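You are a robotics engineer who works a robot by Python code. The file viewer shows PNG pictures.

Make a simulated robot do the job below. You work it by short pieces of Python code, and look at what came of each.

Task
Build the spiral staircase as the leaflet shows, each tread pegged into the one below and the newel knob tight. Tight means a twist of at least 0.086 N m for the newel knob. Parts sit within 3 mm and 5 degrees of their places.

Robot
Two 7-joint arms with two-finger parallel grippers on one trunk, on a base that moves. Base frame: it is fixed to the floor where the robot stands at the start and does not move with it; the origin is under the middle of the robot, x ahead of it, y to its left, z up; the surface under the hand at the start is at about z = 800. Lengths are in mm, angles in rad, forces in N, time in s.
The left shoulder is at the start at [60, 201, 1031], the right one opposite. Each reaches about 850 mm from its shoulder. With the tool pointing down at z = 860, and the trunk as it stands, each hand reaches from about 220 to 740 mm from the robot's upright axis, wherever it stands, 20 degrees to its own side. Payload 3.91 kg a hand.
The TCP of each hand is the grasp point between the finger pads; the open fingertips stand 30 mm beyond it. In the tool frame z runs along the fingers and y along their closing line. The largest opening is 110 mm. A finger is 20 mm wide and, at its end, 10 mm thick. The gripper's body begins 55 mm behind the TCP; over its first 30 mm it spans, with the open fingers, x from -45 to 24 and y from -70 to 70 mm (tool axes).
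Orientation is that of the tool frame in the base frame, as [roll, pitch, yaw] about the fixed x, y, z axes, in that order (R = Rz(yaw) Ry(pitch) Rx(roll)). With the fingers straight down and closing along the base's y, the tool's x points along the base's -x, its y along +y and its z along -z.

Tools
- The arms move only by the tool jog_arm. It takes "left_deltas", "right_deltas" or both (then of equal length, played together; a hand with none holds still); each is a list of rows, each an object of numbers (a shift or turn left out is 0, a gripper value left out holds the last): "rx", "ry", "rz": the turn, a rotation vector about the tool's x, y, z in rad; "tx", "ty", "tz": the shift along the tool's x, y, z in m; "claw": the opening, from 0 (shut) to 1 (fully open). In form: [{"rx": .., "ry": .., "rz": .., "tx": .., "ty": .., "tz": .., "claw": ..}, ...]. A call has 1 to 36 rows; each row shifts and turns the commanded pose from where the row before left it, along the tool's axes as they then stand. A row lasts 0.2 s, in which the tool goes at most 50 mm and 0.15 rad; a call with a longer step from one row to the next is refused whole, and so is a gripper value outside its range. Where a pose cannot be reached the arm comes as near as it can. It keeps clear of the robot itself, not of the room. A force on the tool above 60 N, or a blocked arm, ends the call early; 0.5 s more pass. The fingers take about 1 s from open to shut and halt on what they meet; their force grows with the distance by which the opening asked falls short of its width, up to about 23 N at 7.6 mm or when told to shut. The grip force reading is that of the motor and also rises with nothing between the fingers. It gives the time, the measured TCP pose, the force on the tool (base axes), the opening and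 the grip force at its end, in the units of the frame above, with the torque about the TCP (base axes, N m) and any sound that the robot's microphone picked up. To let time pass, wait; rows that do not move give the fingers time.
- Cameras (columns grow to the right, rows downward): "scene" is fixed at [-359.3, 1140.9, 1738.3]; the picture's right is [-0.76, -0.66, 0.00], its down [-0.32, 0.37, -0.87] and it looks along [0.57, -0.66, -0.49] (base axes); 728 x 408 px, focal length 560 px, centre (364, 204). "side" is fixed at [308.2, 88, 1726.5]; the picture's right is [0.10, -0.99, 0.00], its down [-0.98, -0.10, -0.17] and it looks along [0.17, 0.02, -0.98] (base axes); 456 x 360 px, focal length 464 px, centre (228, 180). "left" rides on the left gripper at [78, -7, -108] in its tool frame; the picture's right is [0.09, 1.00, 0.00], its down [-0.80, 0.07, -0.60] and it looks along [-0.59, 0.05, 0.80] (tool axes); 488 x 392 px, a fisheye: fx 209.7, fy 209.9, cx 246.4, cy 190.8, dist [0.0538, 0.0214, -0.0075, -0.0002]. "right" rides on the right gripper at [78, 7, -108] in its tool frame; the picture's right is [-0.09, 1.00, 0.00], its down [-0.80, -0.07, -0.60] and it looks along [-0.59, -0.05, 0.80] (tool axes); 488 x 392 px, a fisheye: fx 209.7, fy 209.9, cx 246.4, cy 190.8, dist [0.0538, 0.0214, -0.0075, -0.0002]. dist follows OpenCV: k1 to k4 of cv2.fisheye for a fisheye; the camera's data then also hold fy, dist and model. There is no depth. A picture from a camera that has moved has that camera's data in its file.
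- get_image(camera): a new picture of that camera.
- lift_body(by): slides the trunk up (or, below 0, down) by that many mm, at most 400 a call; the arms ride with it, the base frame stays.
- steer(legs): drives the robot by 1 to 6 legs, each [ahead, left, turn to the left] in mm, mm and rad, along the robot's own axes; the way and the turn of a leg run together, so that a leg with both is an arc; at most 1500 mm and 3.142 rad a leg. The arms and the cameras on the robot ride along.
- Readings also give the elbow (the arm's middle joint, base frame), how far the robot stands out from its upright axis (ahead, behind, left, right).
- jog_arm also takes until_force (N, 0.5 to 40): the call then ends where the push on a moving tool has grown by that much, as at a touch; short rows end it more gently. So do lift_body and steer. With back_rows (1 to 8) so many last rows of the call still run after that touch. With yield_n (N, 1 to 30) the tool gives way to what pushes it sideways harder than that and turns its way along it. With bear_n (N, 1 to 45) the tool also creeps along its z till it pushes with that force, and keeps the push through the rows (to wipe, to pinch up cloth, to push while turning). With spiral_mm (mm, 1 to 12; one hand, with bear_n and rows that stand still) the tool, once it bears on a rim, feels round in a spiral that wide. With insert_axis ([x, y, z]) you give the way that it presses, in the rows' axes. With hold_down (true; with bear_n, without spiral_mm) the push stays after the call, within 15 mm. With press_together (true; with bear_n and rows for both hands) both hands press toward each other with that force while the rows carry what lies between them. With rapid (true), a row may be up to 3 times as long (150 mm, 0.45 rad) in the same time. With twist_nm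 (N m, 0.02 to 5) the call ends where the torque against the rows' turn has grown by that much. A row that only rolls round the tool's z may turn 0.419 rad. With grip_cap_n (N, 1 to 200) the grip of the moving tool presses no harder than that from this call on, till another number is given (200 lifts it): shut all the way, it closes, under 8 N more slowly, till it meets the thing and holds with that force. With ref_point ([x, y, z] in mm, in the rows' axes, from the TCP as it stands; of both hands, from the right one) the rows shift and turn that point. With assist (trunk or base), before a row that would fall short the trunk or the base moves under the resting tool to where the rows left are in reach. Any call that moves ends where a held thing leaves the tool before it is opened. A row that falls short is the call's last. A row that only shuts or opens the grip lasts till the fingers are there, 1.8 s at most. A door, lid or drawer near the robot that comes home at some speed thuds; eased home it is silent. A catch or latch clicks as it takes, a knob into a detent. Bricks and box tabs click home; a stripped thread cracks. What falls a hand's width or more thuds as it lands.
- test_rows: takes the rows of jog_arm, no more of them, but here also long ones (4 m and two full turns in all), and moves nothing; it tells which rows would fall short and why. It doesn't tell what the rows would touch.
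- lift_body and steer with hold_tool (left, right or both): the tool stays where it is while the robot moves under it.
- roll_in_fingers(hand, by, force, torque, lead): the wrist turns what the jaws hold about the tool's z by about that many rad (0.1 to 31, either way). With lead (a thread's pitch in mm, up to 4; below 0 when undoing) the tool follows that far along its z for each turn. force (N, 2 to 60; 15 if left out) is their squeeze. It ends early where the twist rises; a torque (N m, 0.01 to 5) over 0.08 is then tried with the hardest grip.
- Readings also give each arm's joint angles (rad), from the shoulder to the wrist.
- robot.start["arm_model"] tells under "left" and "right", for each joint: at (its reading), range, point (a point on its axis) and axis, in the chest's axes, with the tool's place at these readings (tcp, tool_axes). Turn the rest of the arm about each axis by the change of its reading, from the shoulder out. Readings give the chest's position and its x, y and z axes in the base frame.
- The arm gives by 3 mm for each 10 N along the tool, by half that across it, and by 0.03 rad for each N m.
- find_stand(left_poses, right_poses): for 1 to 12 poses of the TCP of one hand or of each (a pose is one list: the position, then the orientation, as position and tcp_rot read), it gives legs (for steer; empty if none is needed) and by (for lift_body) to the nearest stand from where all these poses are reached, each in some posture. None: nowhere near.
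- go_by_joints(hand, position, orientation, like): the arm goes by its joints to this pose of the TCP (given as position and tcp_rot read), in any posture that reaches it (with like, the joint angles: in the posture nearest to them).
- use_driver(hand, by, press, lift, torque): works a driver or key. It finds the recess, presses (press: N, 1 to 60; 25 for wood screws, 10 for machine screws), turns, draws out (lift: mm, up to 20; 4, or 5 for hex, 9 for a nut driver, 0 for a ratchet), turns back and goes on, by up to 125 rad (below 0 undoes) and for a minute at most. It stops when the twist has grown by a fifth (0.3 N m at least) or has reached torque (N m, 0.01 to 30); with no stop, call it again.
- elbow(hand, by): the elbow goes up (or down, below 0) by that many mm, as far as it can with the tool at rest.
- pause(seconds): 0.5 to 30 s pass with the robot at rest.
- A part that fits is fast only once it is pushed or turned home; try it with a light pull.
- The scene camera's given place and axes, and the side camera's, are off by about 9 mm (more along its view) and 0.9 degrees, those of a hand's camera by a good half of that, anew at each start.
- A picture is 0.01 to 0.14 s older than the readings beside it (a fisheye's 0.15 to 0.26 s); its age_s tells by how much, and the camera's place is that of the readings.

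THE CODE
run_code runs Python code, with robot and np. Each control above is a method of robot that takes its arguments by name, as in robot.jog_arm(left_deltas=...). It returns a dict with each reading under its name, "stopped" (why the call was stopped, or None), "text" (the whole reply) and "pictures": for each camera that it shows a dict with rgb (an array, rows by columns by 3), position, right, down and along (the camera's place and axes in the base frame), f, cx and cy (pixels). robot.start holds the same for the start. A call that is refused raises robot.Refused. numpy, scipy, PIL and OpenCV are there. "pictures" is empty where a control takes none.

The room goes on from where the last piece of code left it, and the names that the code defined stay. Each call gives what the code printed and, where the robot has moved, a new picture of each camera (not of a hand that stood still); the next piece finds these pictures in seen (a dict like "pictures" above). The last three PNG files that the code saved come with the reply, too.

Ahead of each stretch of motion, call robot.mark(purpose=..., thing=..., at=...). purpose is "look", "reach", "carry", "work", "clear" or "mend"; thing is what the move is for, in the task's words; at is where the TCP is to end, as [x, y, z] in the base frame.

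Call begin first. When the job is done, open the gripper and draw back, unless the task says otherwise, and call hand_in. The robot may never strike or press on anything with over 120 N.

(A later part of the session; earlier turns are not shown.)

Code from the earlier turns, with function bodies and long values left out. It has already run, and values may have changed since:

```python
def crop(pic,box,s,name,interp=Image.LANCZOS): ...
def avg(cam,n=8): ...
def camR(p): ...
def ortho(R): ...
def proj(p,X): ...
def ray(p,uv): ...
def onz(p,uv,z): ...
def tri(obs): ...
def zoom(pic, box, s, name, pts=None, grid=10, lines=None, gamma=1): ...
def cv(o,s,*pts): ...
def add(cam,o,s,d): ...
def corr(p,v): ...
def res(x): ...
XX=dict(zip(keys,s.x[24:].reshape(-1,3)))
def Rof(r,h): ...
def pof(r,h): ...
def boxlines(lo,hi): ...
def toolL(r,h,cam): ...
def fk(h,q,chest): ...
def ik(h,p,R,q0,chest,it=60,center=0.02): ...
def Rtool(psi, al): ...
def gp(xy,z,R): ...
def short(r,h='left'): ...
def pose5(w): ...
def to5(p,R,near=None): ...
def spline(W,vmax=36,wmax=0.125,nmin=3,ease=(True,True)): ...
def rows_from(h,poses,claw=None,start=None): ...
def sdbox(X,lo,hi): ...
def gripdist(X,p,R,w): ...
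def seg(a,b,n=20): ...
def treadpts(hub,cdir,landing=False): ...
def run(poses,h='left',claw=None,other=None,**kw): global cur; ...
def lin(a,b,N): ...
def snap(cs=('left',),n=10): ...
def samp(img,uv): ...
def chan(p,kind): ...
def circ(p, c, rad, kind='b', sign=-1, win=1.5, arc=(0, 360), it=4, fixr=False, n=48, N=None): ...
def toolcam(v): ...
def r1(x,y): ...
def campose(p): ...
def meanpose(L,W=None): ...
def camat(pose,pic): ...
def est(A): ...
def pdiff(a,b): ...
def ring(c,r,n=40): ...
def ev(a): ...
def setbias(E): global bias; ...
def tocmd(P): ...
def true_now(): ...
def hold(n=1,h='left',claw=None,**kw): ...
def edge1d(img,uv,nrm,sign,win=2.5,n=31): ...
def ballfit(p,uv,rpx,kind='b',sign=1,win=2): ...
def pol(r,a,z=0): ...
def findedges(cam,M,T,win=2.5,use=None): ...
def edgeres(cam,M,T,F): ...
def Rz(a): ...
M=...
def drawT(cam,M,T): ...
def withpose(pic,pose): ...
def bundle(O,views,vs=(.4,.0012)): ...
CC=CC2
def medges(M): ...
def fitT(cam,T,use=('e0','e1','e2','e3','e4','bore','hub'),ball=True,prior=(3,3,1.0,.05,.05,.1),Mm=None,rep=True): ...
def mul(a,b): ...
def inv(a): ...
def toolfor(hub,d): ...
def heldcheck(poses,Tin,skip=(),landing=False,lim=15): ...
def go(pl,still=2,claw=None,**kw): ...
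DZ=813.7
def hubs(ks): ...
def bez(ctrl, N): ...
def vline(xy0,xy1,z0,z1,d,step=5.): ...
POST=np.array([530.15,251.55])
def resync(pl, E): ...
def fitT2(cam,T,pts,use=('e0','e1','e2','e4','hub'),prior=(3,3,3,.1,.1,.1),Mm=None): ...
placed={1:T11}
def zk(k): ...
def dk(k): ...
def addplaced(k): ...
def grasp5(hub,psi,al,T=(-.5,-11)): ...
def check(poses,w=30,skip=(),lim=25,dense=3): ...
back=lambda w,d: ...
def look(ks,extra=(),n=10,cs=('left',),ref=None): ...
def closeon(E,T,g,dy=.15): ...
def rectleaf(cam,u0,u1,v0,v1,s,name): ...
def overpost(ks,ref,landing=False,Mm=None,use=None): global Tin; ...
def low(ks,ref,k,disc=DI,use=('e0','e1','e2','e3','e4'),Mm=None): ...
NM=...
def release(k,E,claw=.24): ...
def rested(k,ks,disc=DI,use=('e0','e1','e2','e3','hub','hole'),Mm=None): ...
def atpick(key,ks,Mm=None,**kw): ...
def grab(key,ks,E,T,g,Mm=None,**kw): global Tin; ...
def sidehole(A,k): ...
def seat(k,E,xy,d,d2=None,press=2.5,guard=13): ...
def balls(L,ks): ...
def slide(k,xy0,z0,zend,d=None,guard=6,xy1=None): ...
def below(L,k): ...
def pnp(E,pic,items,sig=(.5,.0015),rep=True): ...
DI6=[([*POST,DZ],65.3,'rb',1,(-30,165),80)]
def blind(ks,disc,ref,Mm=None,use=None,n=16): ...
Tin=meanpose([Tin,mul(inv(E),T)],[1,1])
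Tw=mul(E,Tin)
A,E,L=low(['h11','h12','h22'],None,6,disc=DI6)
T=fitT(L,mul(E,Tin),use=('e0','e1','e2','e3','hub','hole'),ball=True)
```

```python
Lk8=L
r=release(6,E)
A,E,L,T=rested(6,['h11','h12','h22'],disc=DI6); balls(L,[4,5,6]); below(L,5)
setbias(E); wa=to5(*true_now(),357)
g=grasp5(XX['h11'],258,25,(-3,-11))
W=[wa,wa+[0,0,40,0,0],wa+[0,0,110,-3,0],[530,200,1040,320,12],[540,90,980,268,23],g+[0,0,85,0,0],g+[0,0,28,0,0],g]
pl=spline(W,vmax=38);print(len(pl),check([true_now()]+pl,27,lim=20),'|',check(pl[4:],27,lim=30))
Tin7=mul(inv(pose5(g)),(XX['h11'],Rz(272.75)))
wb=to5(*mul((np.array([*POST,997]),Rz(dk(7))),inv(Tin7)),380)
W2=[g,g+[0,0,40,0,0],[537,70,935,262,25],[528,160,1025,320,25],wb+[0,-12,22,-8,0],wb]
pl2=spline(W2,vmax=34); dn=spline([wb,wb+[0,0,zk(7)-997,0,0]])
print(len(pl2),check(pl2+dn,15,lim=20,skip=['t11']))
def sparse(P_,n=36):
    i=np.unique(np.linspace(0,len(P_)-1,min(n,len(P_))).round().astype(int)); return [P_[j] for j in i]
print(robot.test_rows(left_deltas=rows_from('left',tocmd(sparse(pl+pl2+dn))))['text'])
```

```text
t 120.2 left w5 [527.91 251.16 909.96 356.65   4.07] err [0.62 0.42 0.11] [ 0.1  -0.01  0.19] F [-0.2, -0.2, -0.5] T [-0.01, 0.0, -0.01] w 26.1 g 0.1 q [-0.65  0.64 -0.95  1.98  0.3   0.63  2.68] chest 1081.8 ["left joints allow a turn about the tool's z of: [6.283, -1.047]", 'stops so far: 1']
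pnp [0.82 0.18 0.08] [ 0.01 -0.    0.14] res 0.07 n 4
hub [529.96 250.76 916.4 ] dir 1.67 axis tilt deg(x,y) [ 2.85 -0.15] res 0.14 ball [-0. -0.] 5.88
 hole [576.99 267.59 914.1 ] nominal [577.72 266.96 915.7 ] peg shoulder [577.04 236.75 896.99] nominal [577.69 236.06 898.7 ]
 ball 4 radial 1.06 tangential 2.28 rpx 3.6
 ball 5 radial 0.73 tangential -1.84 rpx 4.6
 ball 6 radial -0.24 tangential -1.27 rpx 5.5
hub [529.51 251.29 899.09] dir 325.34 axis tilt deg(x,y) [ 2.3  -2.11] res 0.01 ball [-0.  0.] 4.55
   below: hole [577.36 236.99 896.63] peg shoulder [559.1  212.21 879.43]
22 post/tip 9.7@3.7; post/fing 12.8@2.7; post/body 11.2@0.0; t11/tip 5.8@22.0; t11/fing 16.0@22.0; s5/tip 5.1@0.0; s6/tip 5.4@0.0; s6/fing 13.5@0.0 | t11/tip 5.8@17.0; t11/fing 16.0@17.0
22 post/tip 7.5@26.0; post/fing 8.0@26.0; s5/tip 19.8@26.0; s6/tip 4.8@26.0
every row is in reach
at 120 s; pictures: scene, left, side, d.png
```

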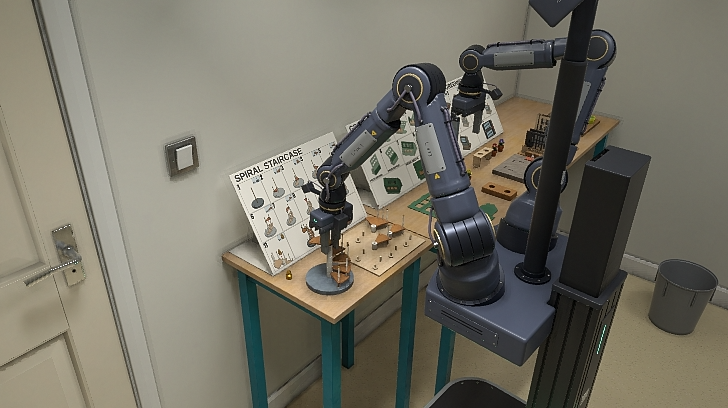

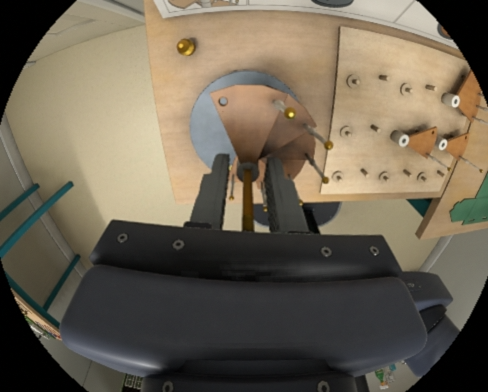

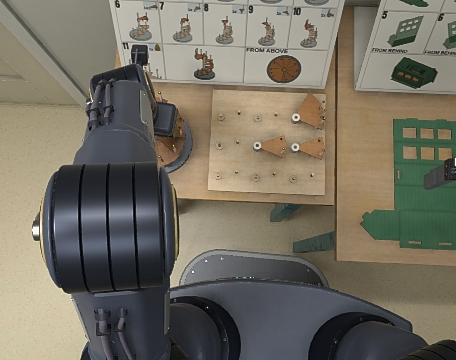

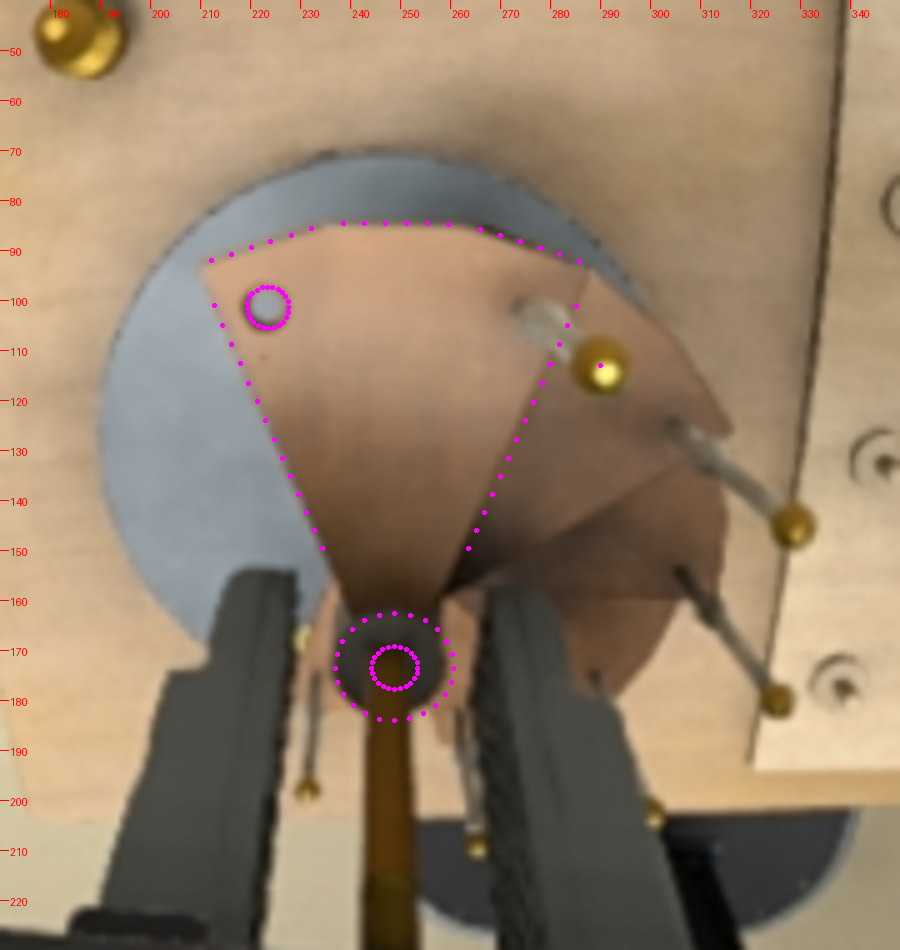

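```python
W=[wa,wa+[0,0,45,0,0],wa+[0,0,125,-2,0],[530,205,1045,320,12],[540,90,985,268,23],g+[0,0,85,0,0],g+[0,0,28,0,0],g]
pl=spline(W,vmax=38);print(len(pl),check([true_now()]+pl,27,lim=20),'|',check(pl[3:],27,lim=30))
robot.mark(purpose='reach',thing=NM[7],at=pl[-1][0].tolist())
r=go(pl)
A,E,L,T=atpick('h11',['h11','h12','h22'])
```

```text
22 post/tip 11.7@3.3; post/fing 13.1@0.0; post/body 11.2@0.0; t11/tip 5.8@22.0; t11/fing 16.0@22.0; s5/tip 5.1@0.0; s6/tip 5.4@0.0; s6/fing 13.5@0.0 | post/tip 20.4@0.0; t11/tip 5.8@18.0; t11/fing 16.0@18.0
t 125.2 left w5 [539.76  59.8  819.79 257.77  25.21] err [1.9  0.94 0.51] [-0.09 -0.    0.12] F [-0.6, 0.0, -0.7] T [-0.01, 0.03, 0.01] w 26.1 g 0.0 q [-0.27  0.91 -0.27  1.81  0.56  0.6   0.98] chest 1081.8 ["left joints allow a turn about the tool's z of: [5.236, -2.443]", 'stops so far: 1']
pnp [-0.19 -1.03  0.47] [-0.02 -0.   -0.02] res 0.1 n 2
(array([ 0.01, -1.01,  1.07]), array([-0.13, -0.02, -0.13]))
hub [537.77  54.47 823.97] dir 272.75 axis tilt deg(x,y) [-0.09  0.14] res 0.09 ball [-0.01  0.02] 5.07
in tool [ 6.006  0.024 21.797]
at 125 s; pictures: scene, left, side, a.png
```

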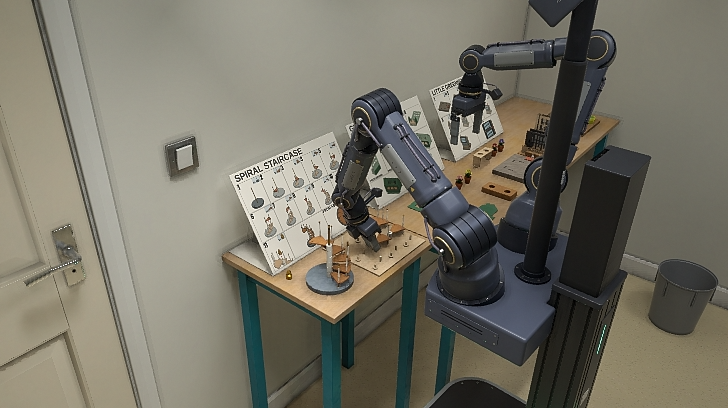

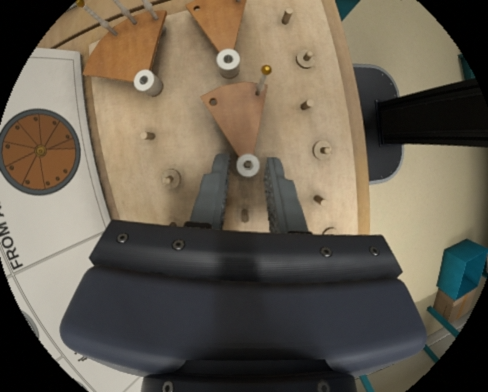

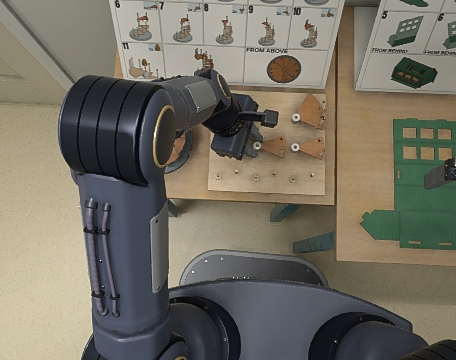

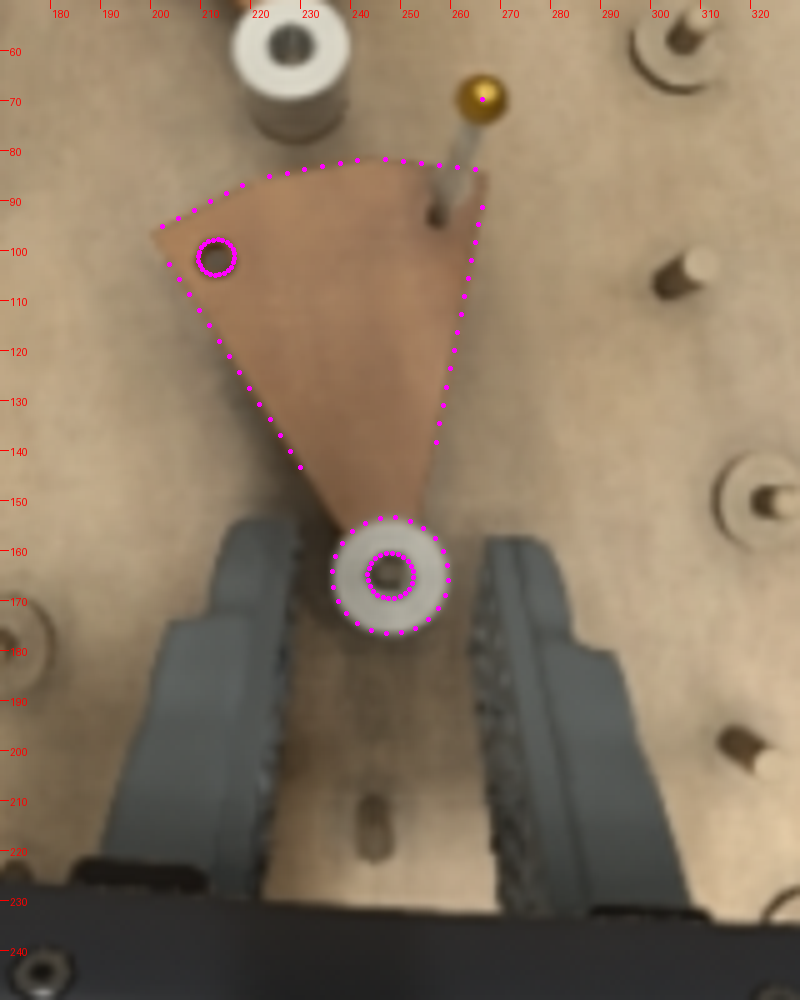

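```python
Lland2=L
A,E,L,T=grab('h11',['h12','h22'],E,T,g)
wa=to5(*true_now(),258); wb=to5(*toolfor([*POST,997.3],dk(7)+.7),381)
W=[wa,wa+[0,0,40,0,0],[537,70,935,262,25],[528,160,1025,320,25],wb+[0,-12,22,-8,0],wb]
pl=spline(W,vmax=34);print(len(pl),check([true_now()]+pl,15),heldcheck([true_now()]+pl,Tin))
dn=spline([wb,to5(*toolfor([*POST,zk(7)],dk(7)),381)]);print(check(dn,15),heldcheck(dn,Tin))
print(robot.test_rows(left_deltas=rows_from('left',tocmd(pl+dn)))['text'])
```

```text
t 126.3 left w5 [539.31  59.11 818.49 257.71  25.21] err [ 1.19 -0.7   0.28] [-0.2   0.09 -0.06] F [0.0, 0.0, 0.8] T [-0.05, -0.02, -0.03] w 14.4 g 23.0 q [-0.27  0.91 -0.27  1.8   0.56  0.6   0.98] chest 1081.8 ["left joints allow a turn about the tool's z of: [5.236, -2.443]", 'stops so far: 1']
pnp [-0.09 -0.09  0.39] [-0.02 -0.   -0.01] res 0.08 n 2
(array([-0.  ,  0.08,  0.25]), array([-0.14,  0.02, -0.15]))
hub [537.82  54.59 824.06] dir 272.88 axis tilt deg(x,y) [0.2  0.21] res 0.1 ball [-0.01  0.03] 5.16
Tin [ 7.247  0.075 21.371]
22 post/tip 12.3@22.0 {'post': (8.5, 21), 't12': (10.0, 0)}
post/tip 7.4@0.3; post/fing 7.8@2.7; s5/tip 19.9@4.0; s6/tip 4.8@4.0 {'post': (8.0, 3), 's6': (0.0, 3)}
every row is in reach
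at 126 s; pictures: scene, left, side, a.png
```

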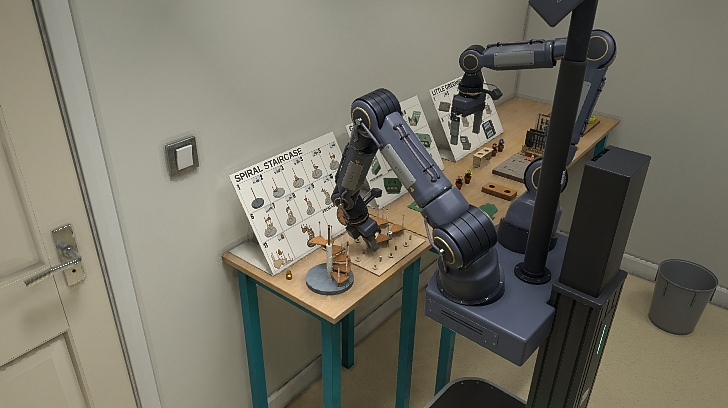

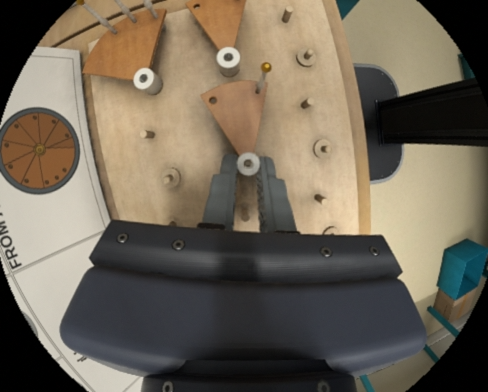

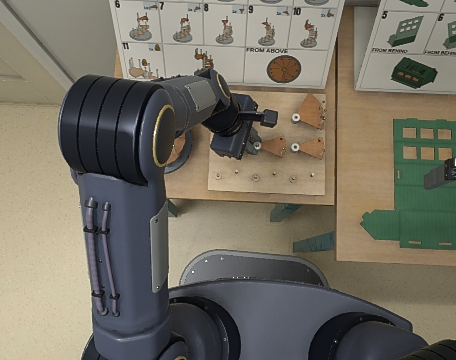

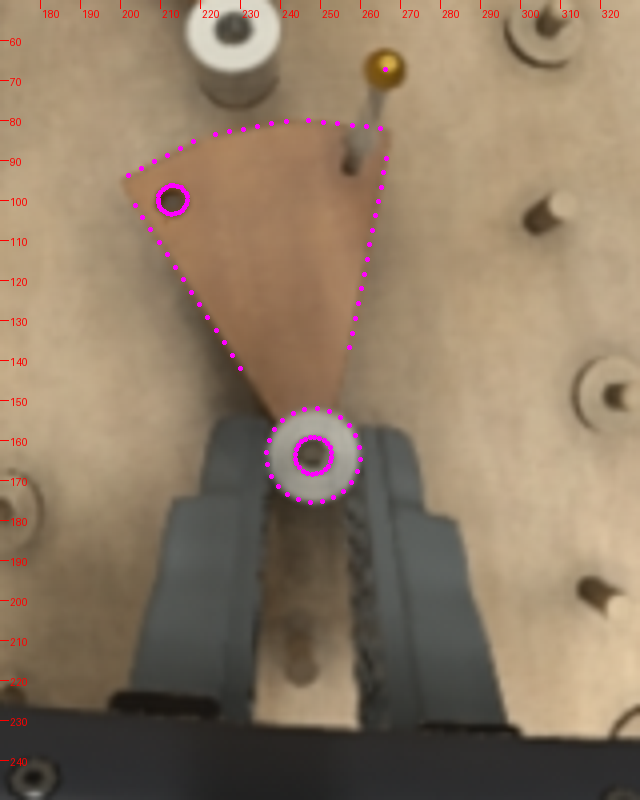

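```python
W=[wa,wa+[0,0,40,0,0],[537,70,935,262,25],[528,140,1020,325,25],wb+[0,-25,28,0,0],wb+[0,-2,12,0,0],wb]
pl=spline(W,vmax=34);print(len(pl),check([true_now()]+pl,15),heldcheck([true_now()]+pl,Tin))
robot.mark(purpose='carry',thing=NM[7],at=toolfor([*POST,zk(7)],dk(7))[0].tolist())
r=go(pl)
A,E,L,T=overpost(['h12','h22'],pl[-1]); sidehole(A,6)
```

```text
23 post/tip 12.3@23.0 {'post': (8.6, 22), 't12': (10.0, 0)}
t 131.4 left w5 [524.92 250.25 990.67  21.29  25.1 ] err [ 0.72  0.56 -0.82] [ 0.35  0.02 -0.25] F [-0.6, -0.4, 0.1] T [-0.01, 0.0, 0.04] w 14.2 g 23.1 q [-1.28  0.83 -1.62  2.2   0.85  0.55  2.67] chest 1082.0 ["left joints allow a turn about the tool's z of: [6.283, -0.698]", 'stops so far: 1']
pnp [-0.2   0.2  -0.21] [ 0.08  0.03 -0.01] res 0.05 n 2
hub [529.88 251.82 995.41] dir 40.61 axis tilt deg(x,y) [ 2.41 -4.97] res 0.13 ball [-0.02  0.03] 6.92
shift in hand (array([-0.17,  0.21,  1.14]), array([ 6.63, -0.37, -1.57]))
disc (array([530.543, 251.572, 813.7  ]), 65.3, 0.39112864542712256, 98)
side hole 6 [576.69 267.53 914.1 ] 2.53 hand [576.99 267.59 914.1 ] az 18.95 nom 17.94999999999999
at 131 s; pictures: scene, left, side, a.png, b.png, c.png
```

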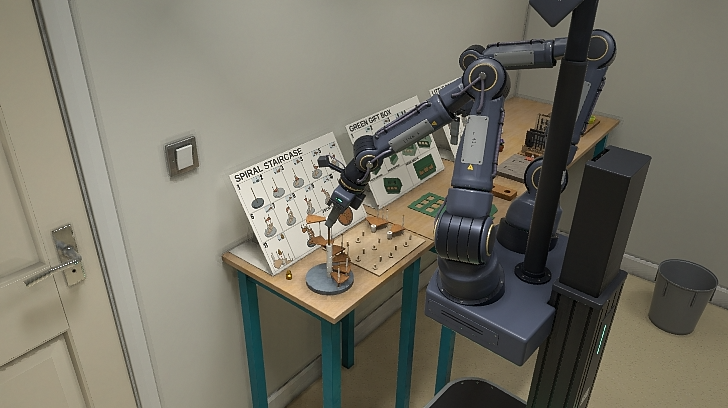

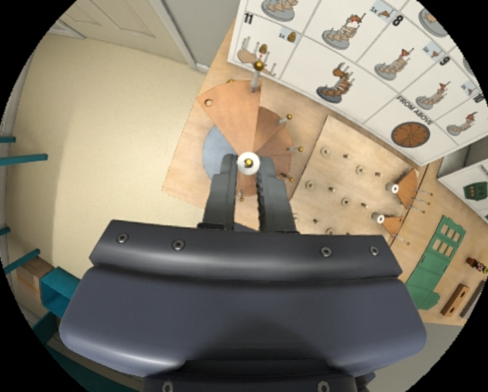

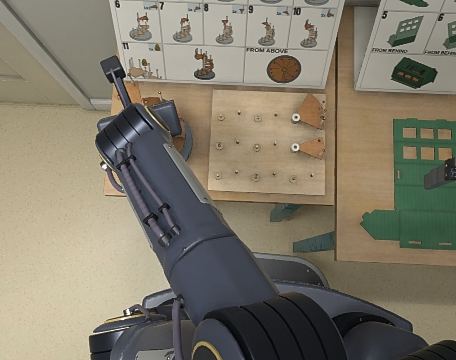

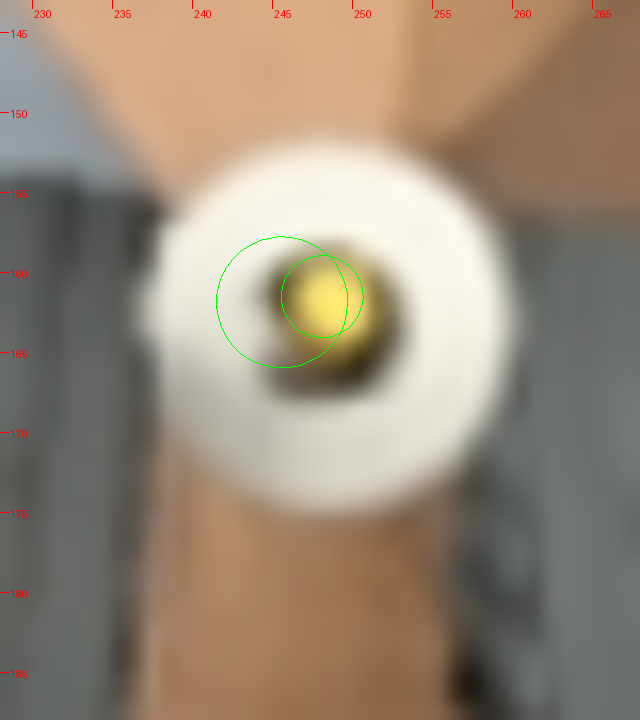

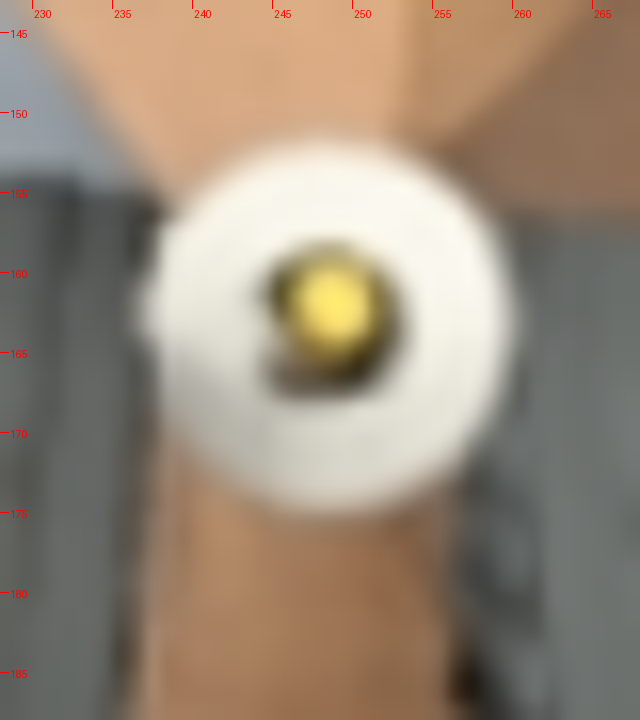

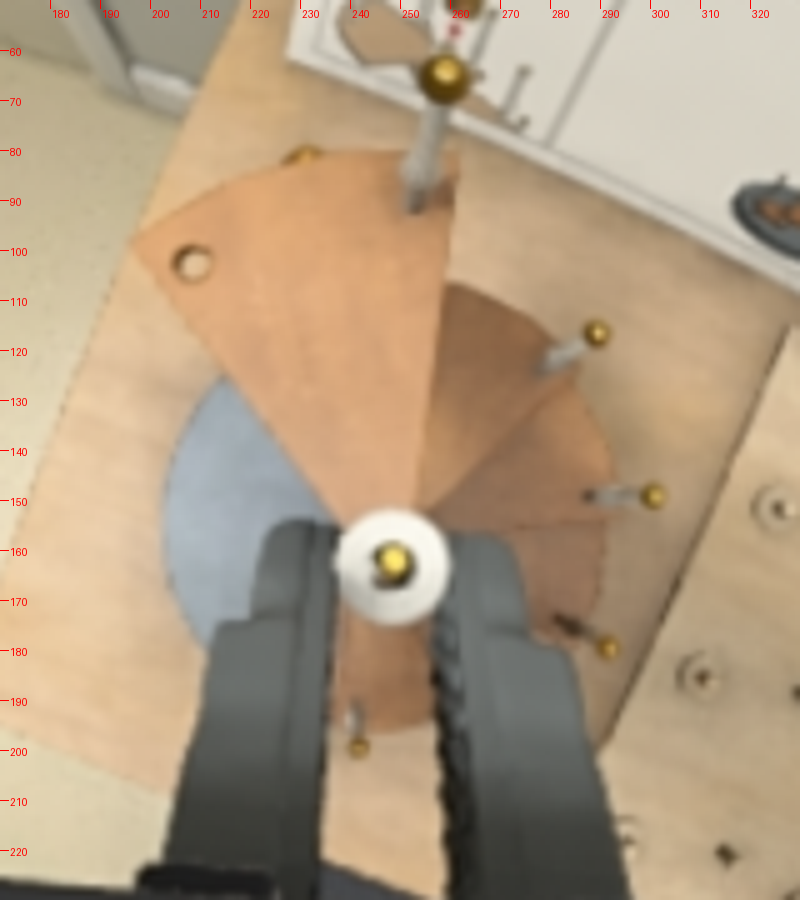

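```python
Lk9=L
T0_=mul(E,Tin); T0_=(T0_[0],Rz(4)@T0_[1])
T=fitT(L,T0_); T=fitT(L,T,use=('e0','e1','e2','e3','e4','bore','hub','hole'))
print('shift',pdiff(mul(inv(E),T),Tin),mul(inv(E),T)[0])
zoom(L,(185,50,285,190),8,'a.png',pts=drawT(L,M,T))
zoom(L,(228,143,268,188),16,'b.png',lines=[proj(L,ring([*POST,976],2.0)),proj(L,ring(T[0]-17*T[1][:,2],3.15))],grid=5)
sc=corr(A['scene'],CC['scene'])
zoom(sc,(295,190,355,250),16,'c.png',grid=5,gamma=.7,pts=drawT(sc,M,T))
```

```text
hub [529.93 251.99 996.34] dir 40.66 axis tilt deg(x,y) [-0.1 -0.4] res 0.12 ball [0.   0.01] 5.19
hub [529.96 251.94 996.25] dir 40.85 axis tilt deg(x,y) [ 0.02 -0.51] res 0.17 ball [-0.    0.02] 5.19
shift (array([0.29, 0.12, 0.43]), array([ 2.12,  0.04, -3.86])) [ 7.539  0.196 21.806]
at 131 s; pictures: a.png, b.png, c.png
```

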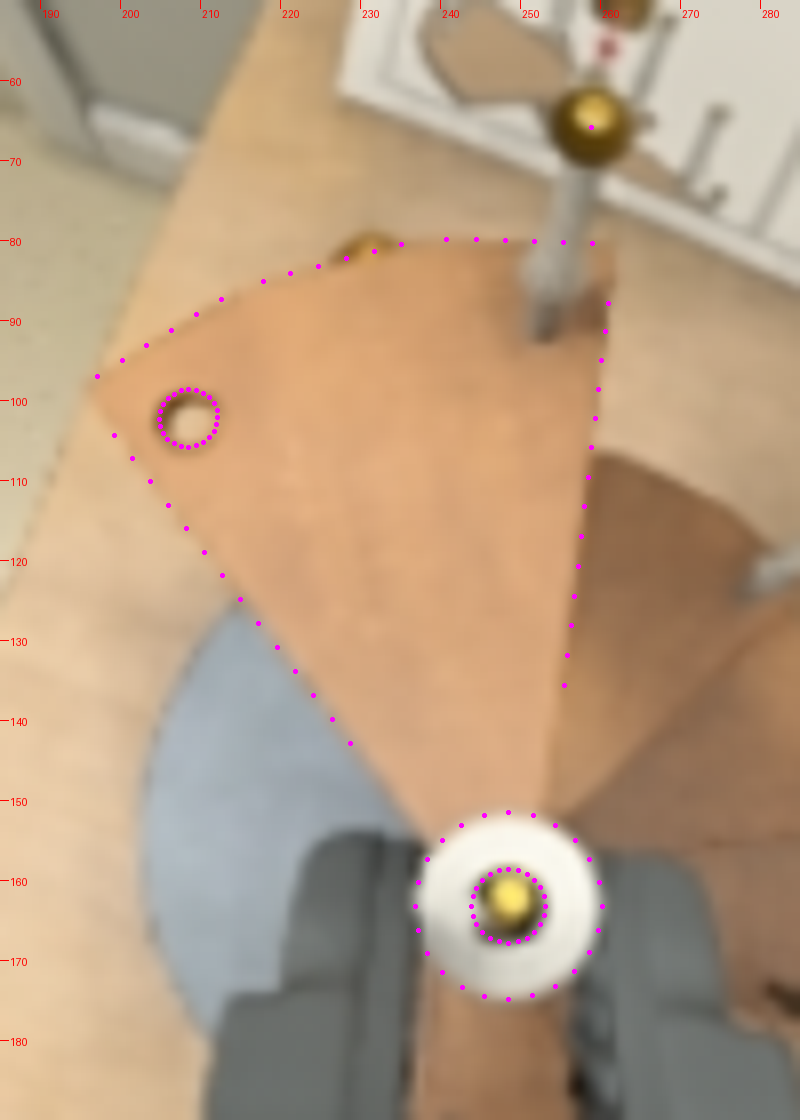

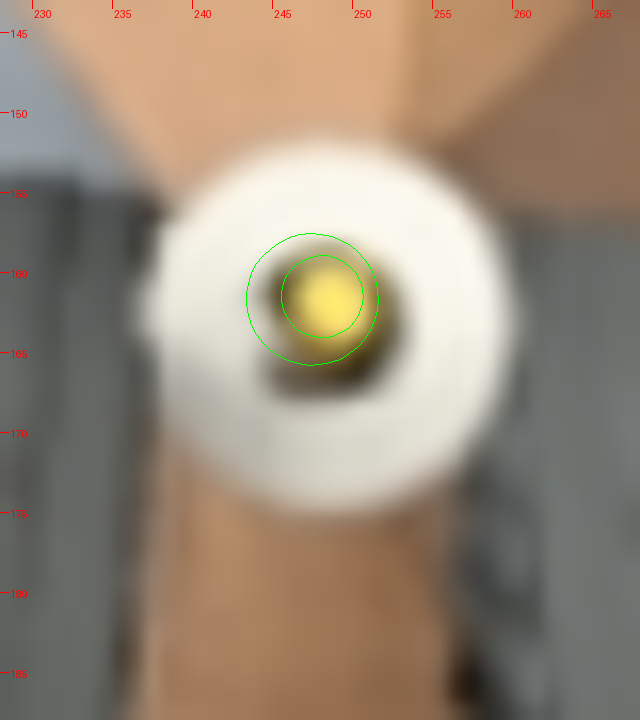

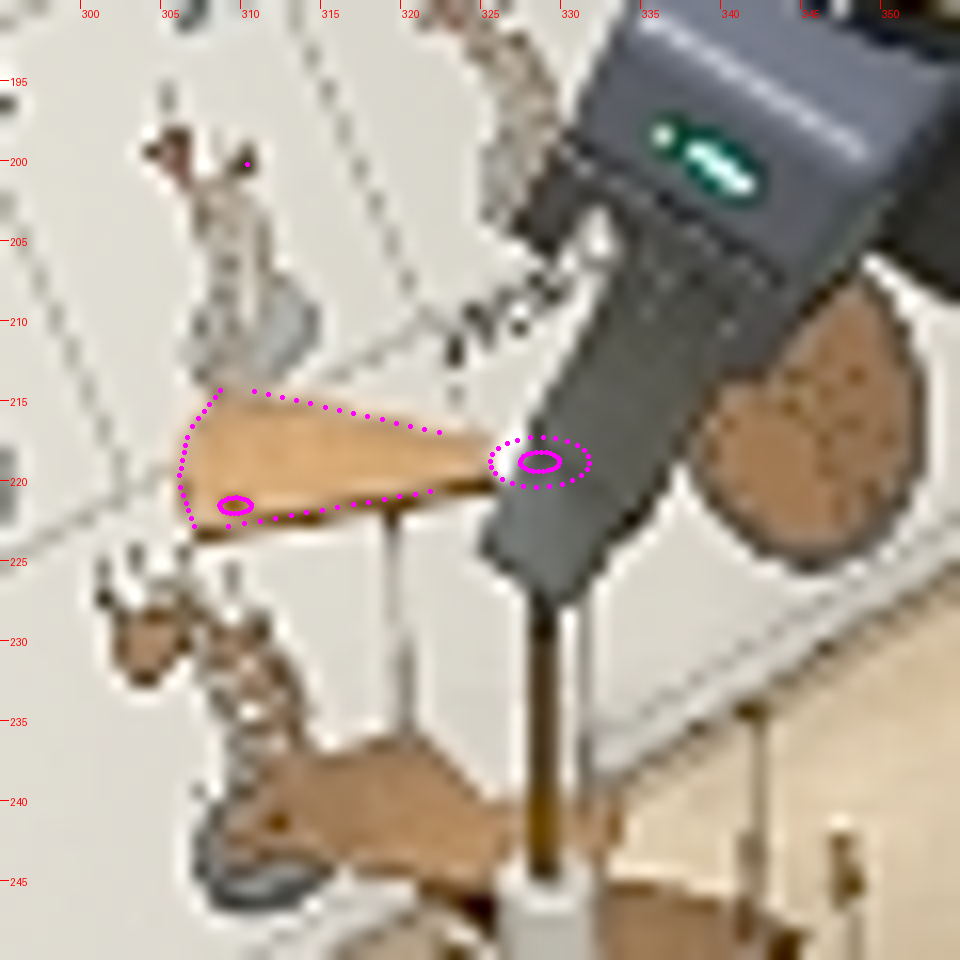

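```python
tip=onz(L,(248.7,161.7),976)[0];print(tip)
Tin=mul(inv(E),T); setbias(E)
xy0=(tip[:2]*.7+POST*.3); z0=996.2; d0=400.75; d1=dk(7)+.7
pl=[toolfor([*xy0,z0-.3],d0),toolfor([*xy0,z0-1.5],d0),toolfor([*xy0,z0-4],d0),toolfor([*xy0,z0-7.5],d0)]
zs=np.linspace(z0-7.5,zk(7)+7.5,11)[1:]
pl+=[toolfor([*(xy0+(POST-xy0)*(i+1)/10),z],d0+(d1-d0)*min(1,(i+1)/8)) for i,z in enumerate(zs)]
r=go(pl,until_force=6)
DI7=[([*POST,DZ],65.3,'rb',1,(75,150),40)]
A,E,L=low(['h12','h22'],pl[-1],7,disc=DI7)
T=fitT(L,mul(E,Tin),use=('e0','e1','e2','e3','e4','hub','hole'));print('shift',pdiff(mul(inv(E),T),Tin),'peg',T[0]+T[1]@pol(50,-18,-20)); below(L,6)
```

```text
[530.233 251.093 976.   ]
t 134.8 left w5 [524.93 250.47 933.71  17.14  24.75] err [ 0.71  0.89 -1.72] [ 0.1   0.12 -0.21] F [-0.9, -0.6, -0.7] T [-0.06, 0.01, 0.0] w 14.2 g 23.2 q [-1.03  0.69 -1.29  2.26  0.99  0.27  2.44] chest 1082.0 ["left joints allow a turn about the tool's z of: [6.283, -0.873]", 'stops so far: 1']
pnp [ 0.09 -0.06  0.39] [-0.04 -0.01  0.11] res 0.07 n 3
by hand: hub [530.54 251.63 939.9 ] dir 36.73 tilt [-0.01  0.09] nominal z 932.7 35.94999999999999
hub [530.4  251.66 940.02] dir 36.56 axis tilt deg(x,y) [0.21 0.27] res 0.13 ball [-0.    0.02] 5.14
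shift (array([-0.06, -0.07, -0.16]), array([-0.16, -0.26,  0.11])) peg [577.732 267.474 919.771]
hub [530.16 251.3  916.43] dir 2.28 axis tilt deg(x,y) [ 3.03 -0.69] res 0.03 ball [-0.  0.] 3.94
   below: hole [577.   268.63 914.15] peg shoulder [577.31 237.96 896.74]
at 135 s; pictures: scene, left, side, a.png, b.png
```

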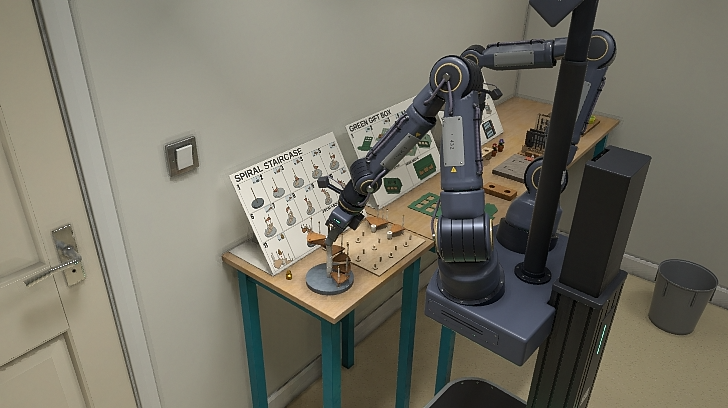

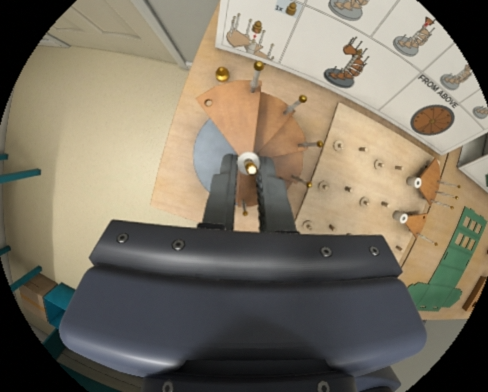

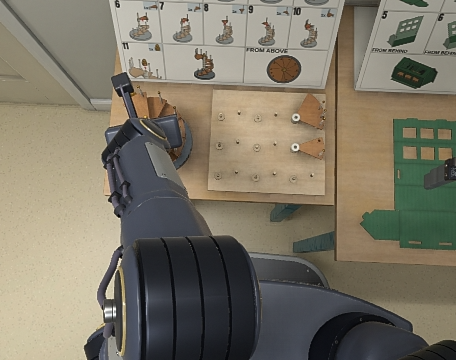

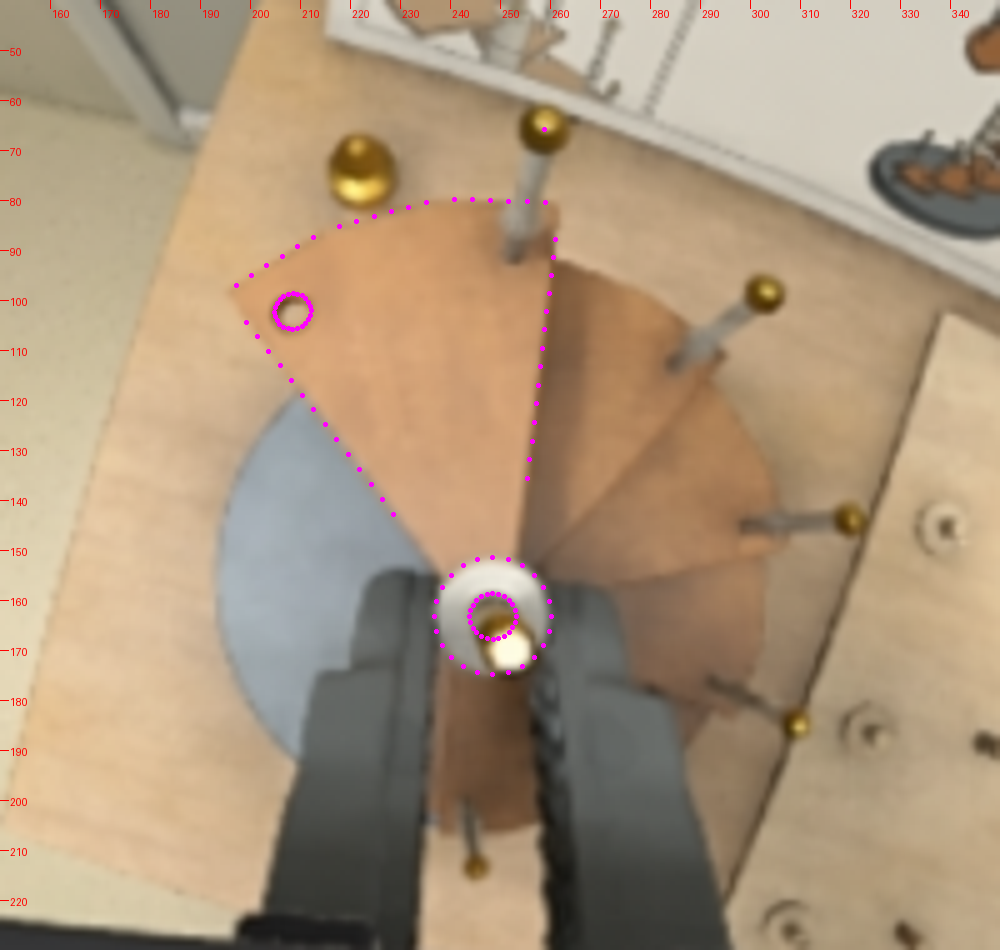

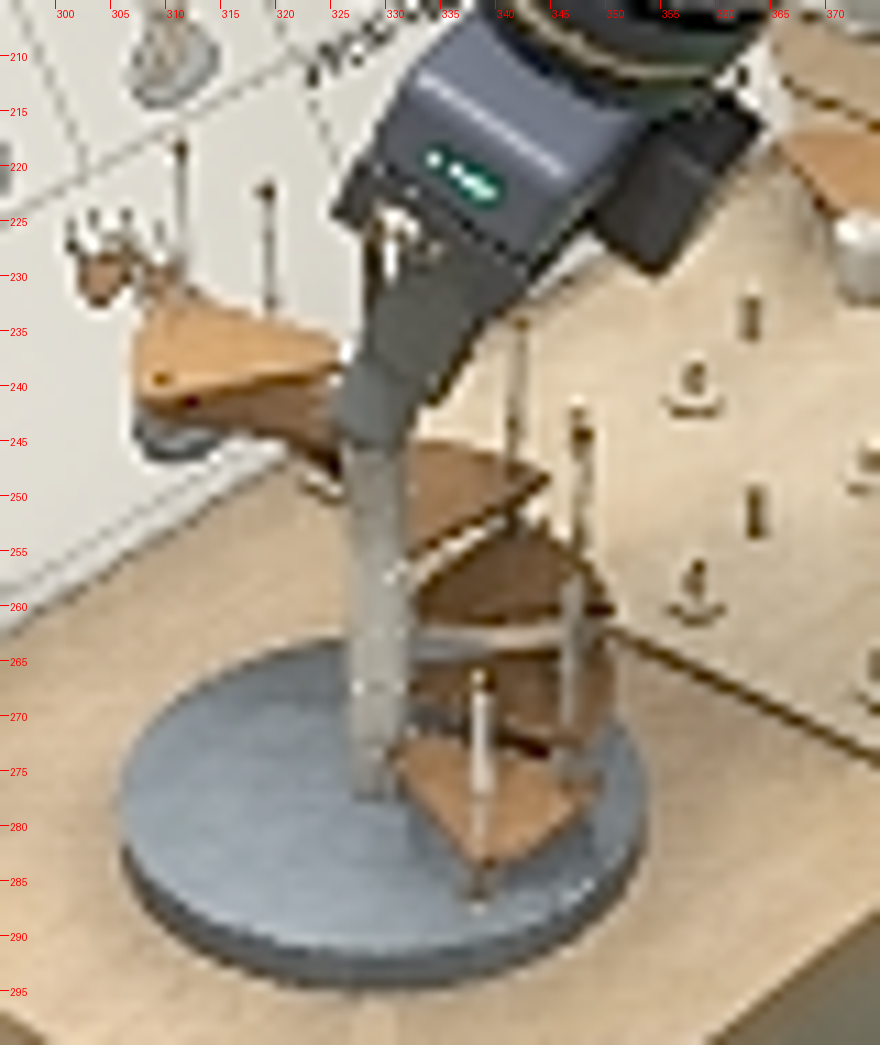

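```python
Lk10=L
r,pl=seat(7,E,np.array([530.3,251.55]),397.0,395.8)
A,E,L=low(['h12','h22'],None,7,disc=DI7)
T=fitT(L,mul(E,Tin),use=('e0','e1','e2','e3','e4','hub','hole'));print('shift',pdiff(mul(inv(E),T),Tin),'peg shoulder',T[0]+T[1]@pol(50,-18,-17)); below(L,6); balls(L,[4,5,6,7])
```

```text
F [-0.62 -0.98  0.01]
t 137.2 left w5 [525.42 250.09 926.34  16.32  24.92] err [1.52 0.61 0.59] [ 0.16 -0.02 -0.1 ] F [-1.5, -1.8, 3.5] T [0.01, -0.05, -0.01] w 14.2 g 22.9 q [-0.97  0.66 -1.21  2.27  1.01  0.21  2.38] chest 1082.0 ["left joints allow a turn about the tool's z of: [6.283, -0.873]", 'stops so far: 1']
[-1.61, -2.2, 3.16]
pnp [-0.2  -0.16  0.46] [-0.05  0.01  0.03] res 0.09 n 3
by hand: hub [530.56 251.83 931.83] dir 35.78 tilt [-0.09 -0.02] nominal z 932.7 35.94999999999999
hub [530.4  251.73 932.19] dir 35.82 axis tilt deg(x,y) [-0.06  0.07] res 0.15 ball [0.   0.02] 5.08
shift (array([-0.01,  0.06, -0.4 ]), array([-0.06, -0.06, -0.07])) peg shoulder [578.021 267.009 915.224]
hub [530.12 251.61 916.29] dir 0.97 axis tilt deg(x,y) [ 0.64 -1.73] res 0.04 ball [ 0.01 -0.  ] 4.24
   below: hole [577.41 267.85 916.25] peg shoulder [577.73 237.48 898.32]
 ball 4 radial 0.84 tangential 2.65 rpx 2.9
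 ball 5 radial 0.87 tangential 1.43 rpx 3.3
 ball 6 radial 0.60 tangential -0.25 rpx 4.2
 ball 7 radial 0.05 tangential -0.01 rpx 5.1
at 137 s; pictures: scene, left, side, a.png, b.png
```

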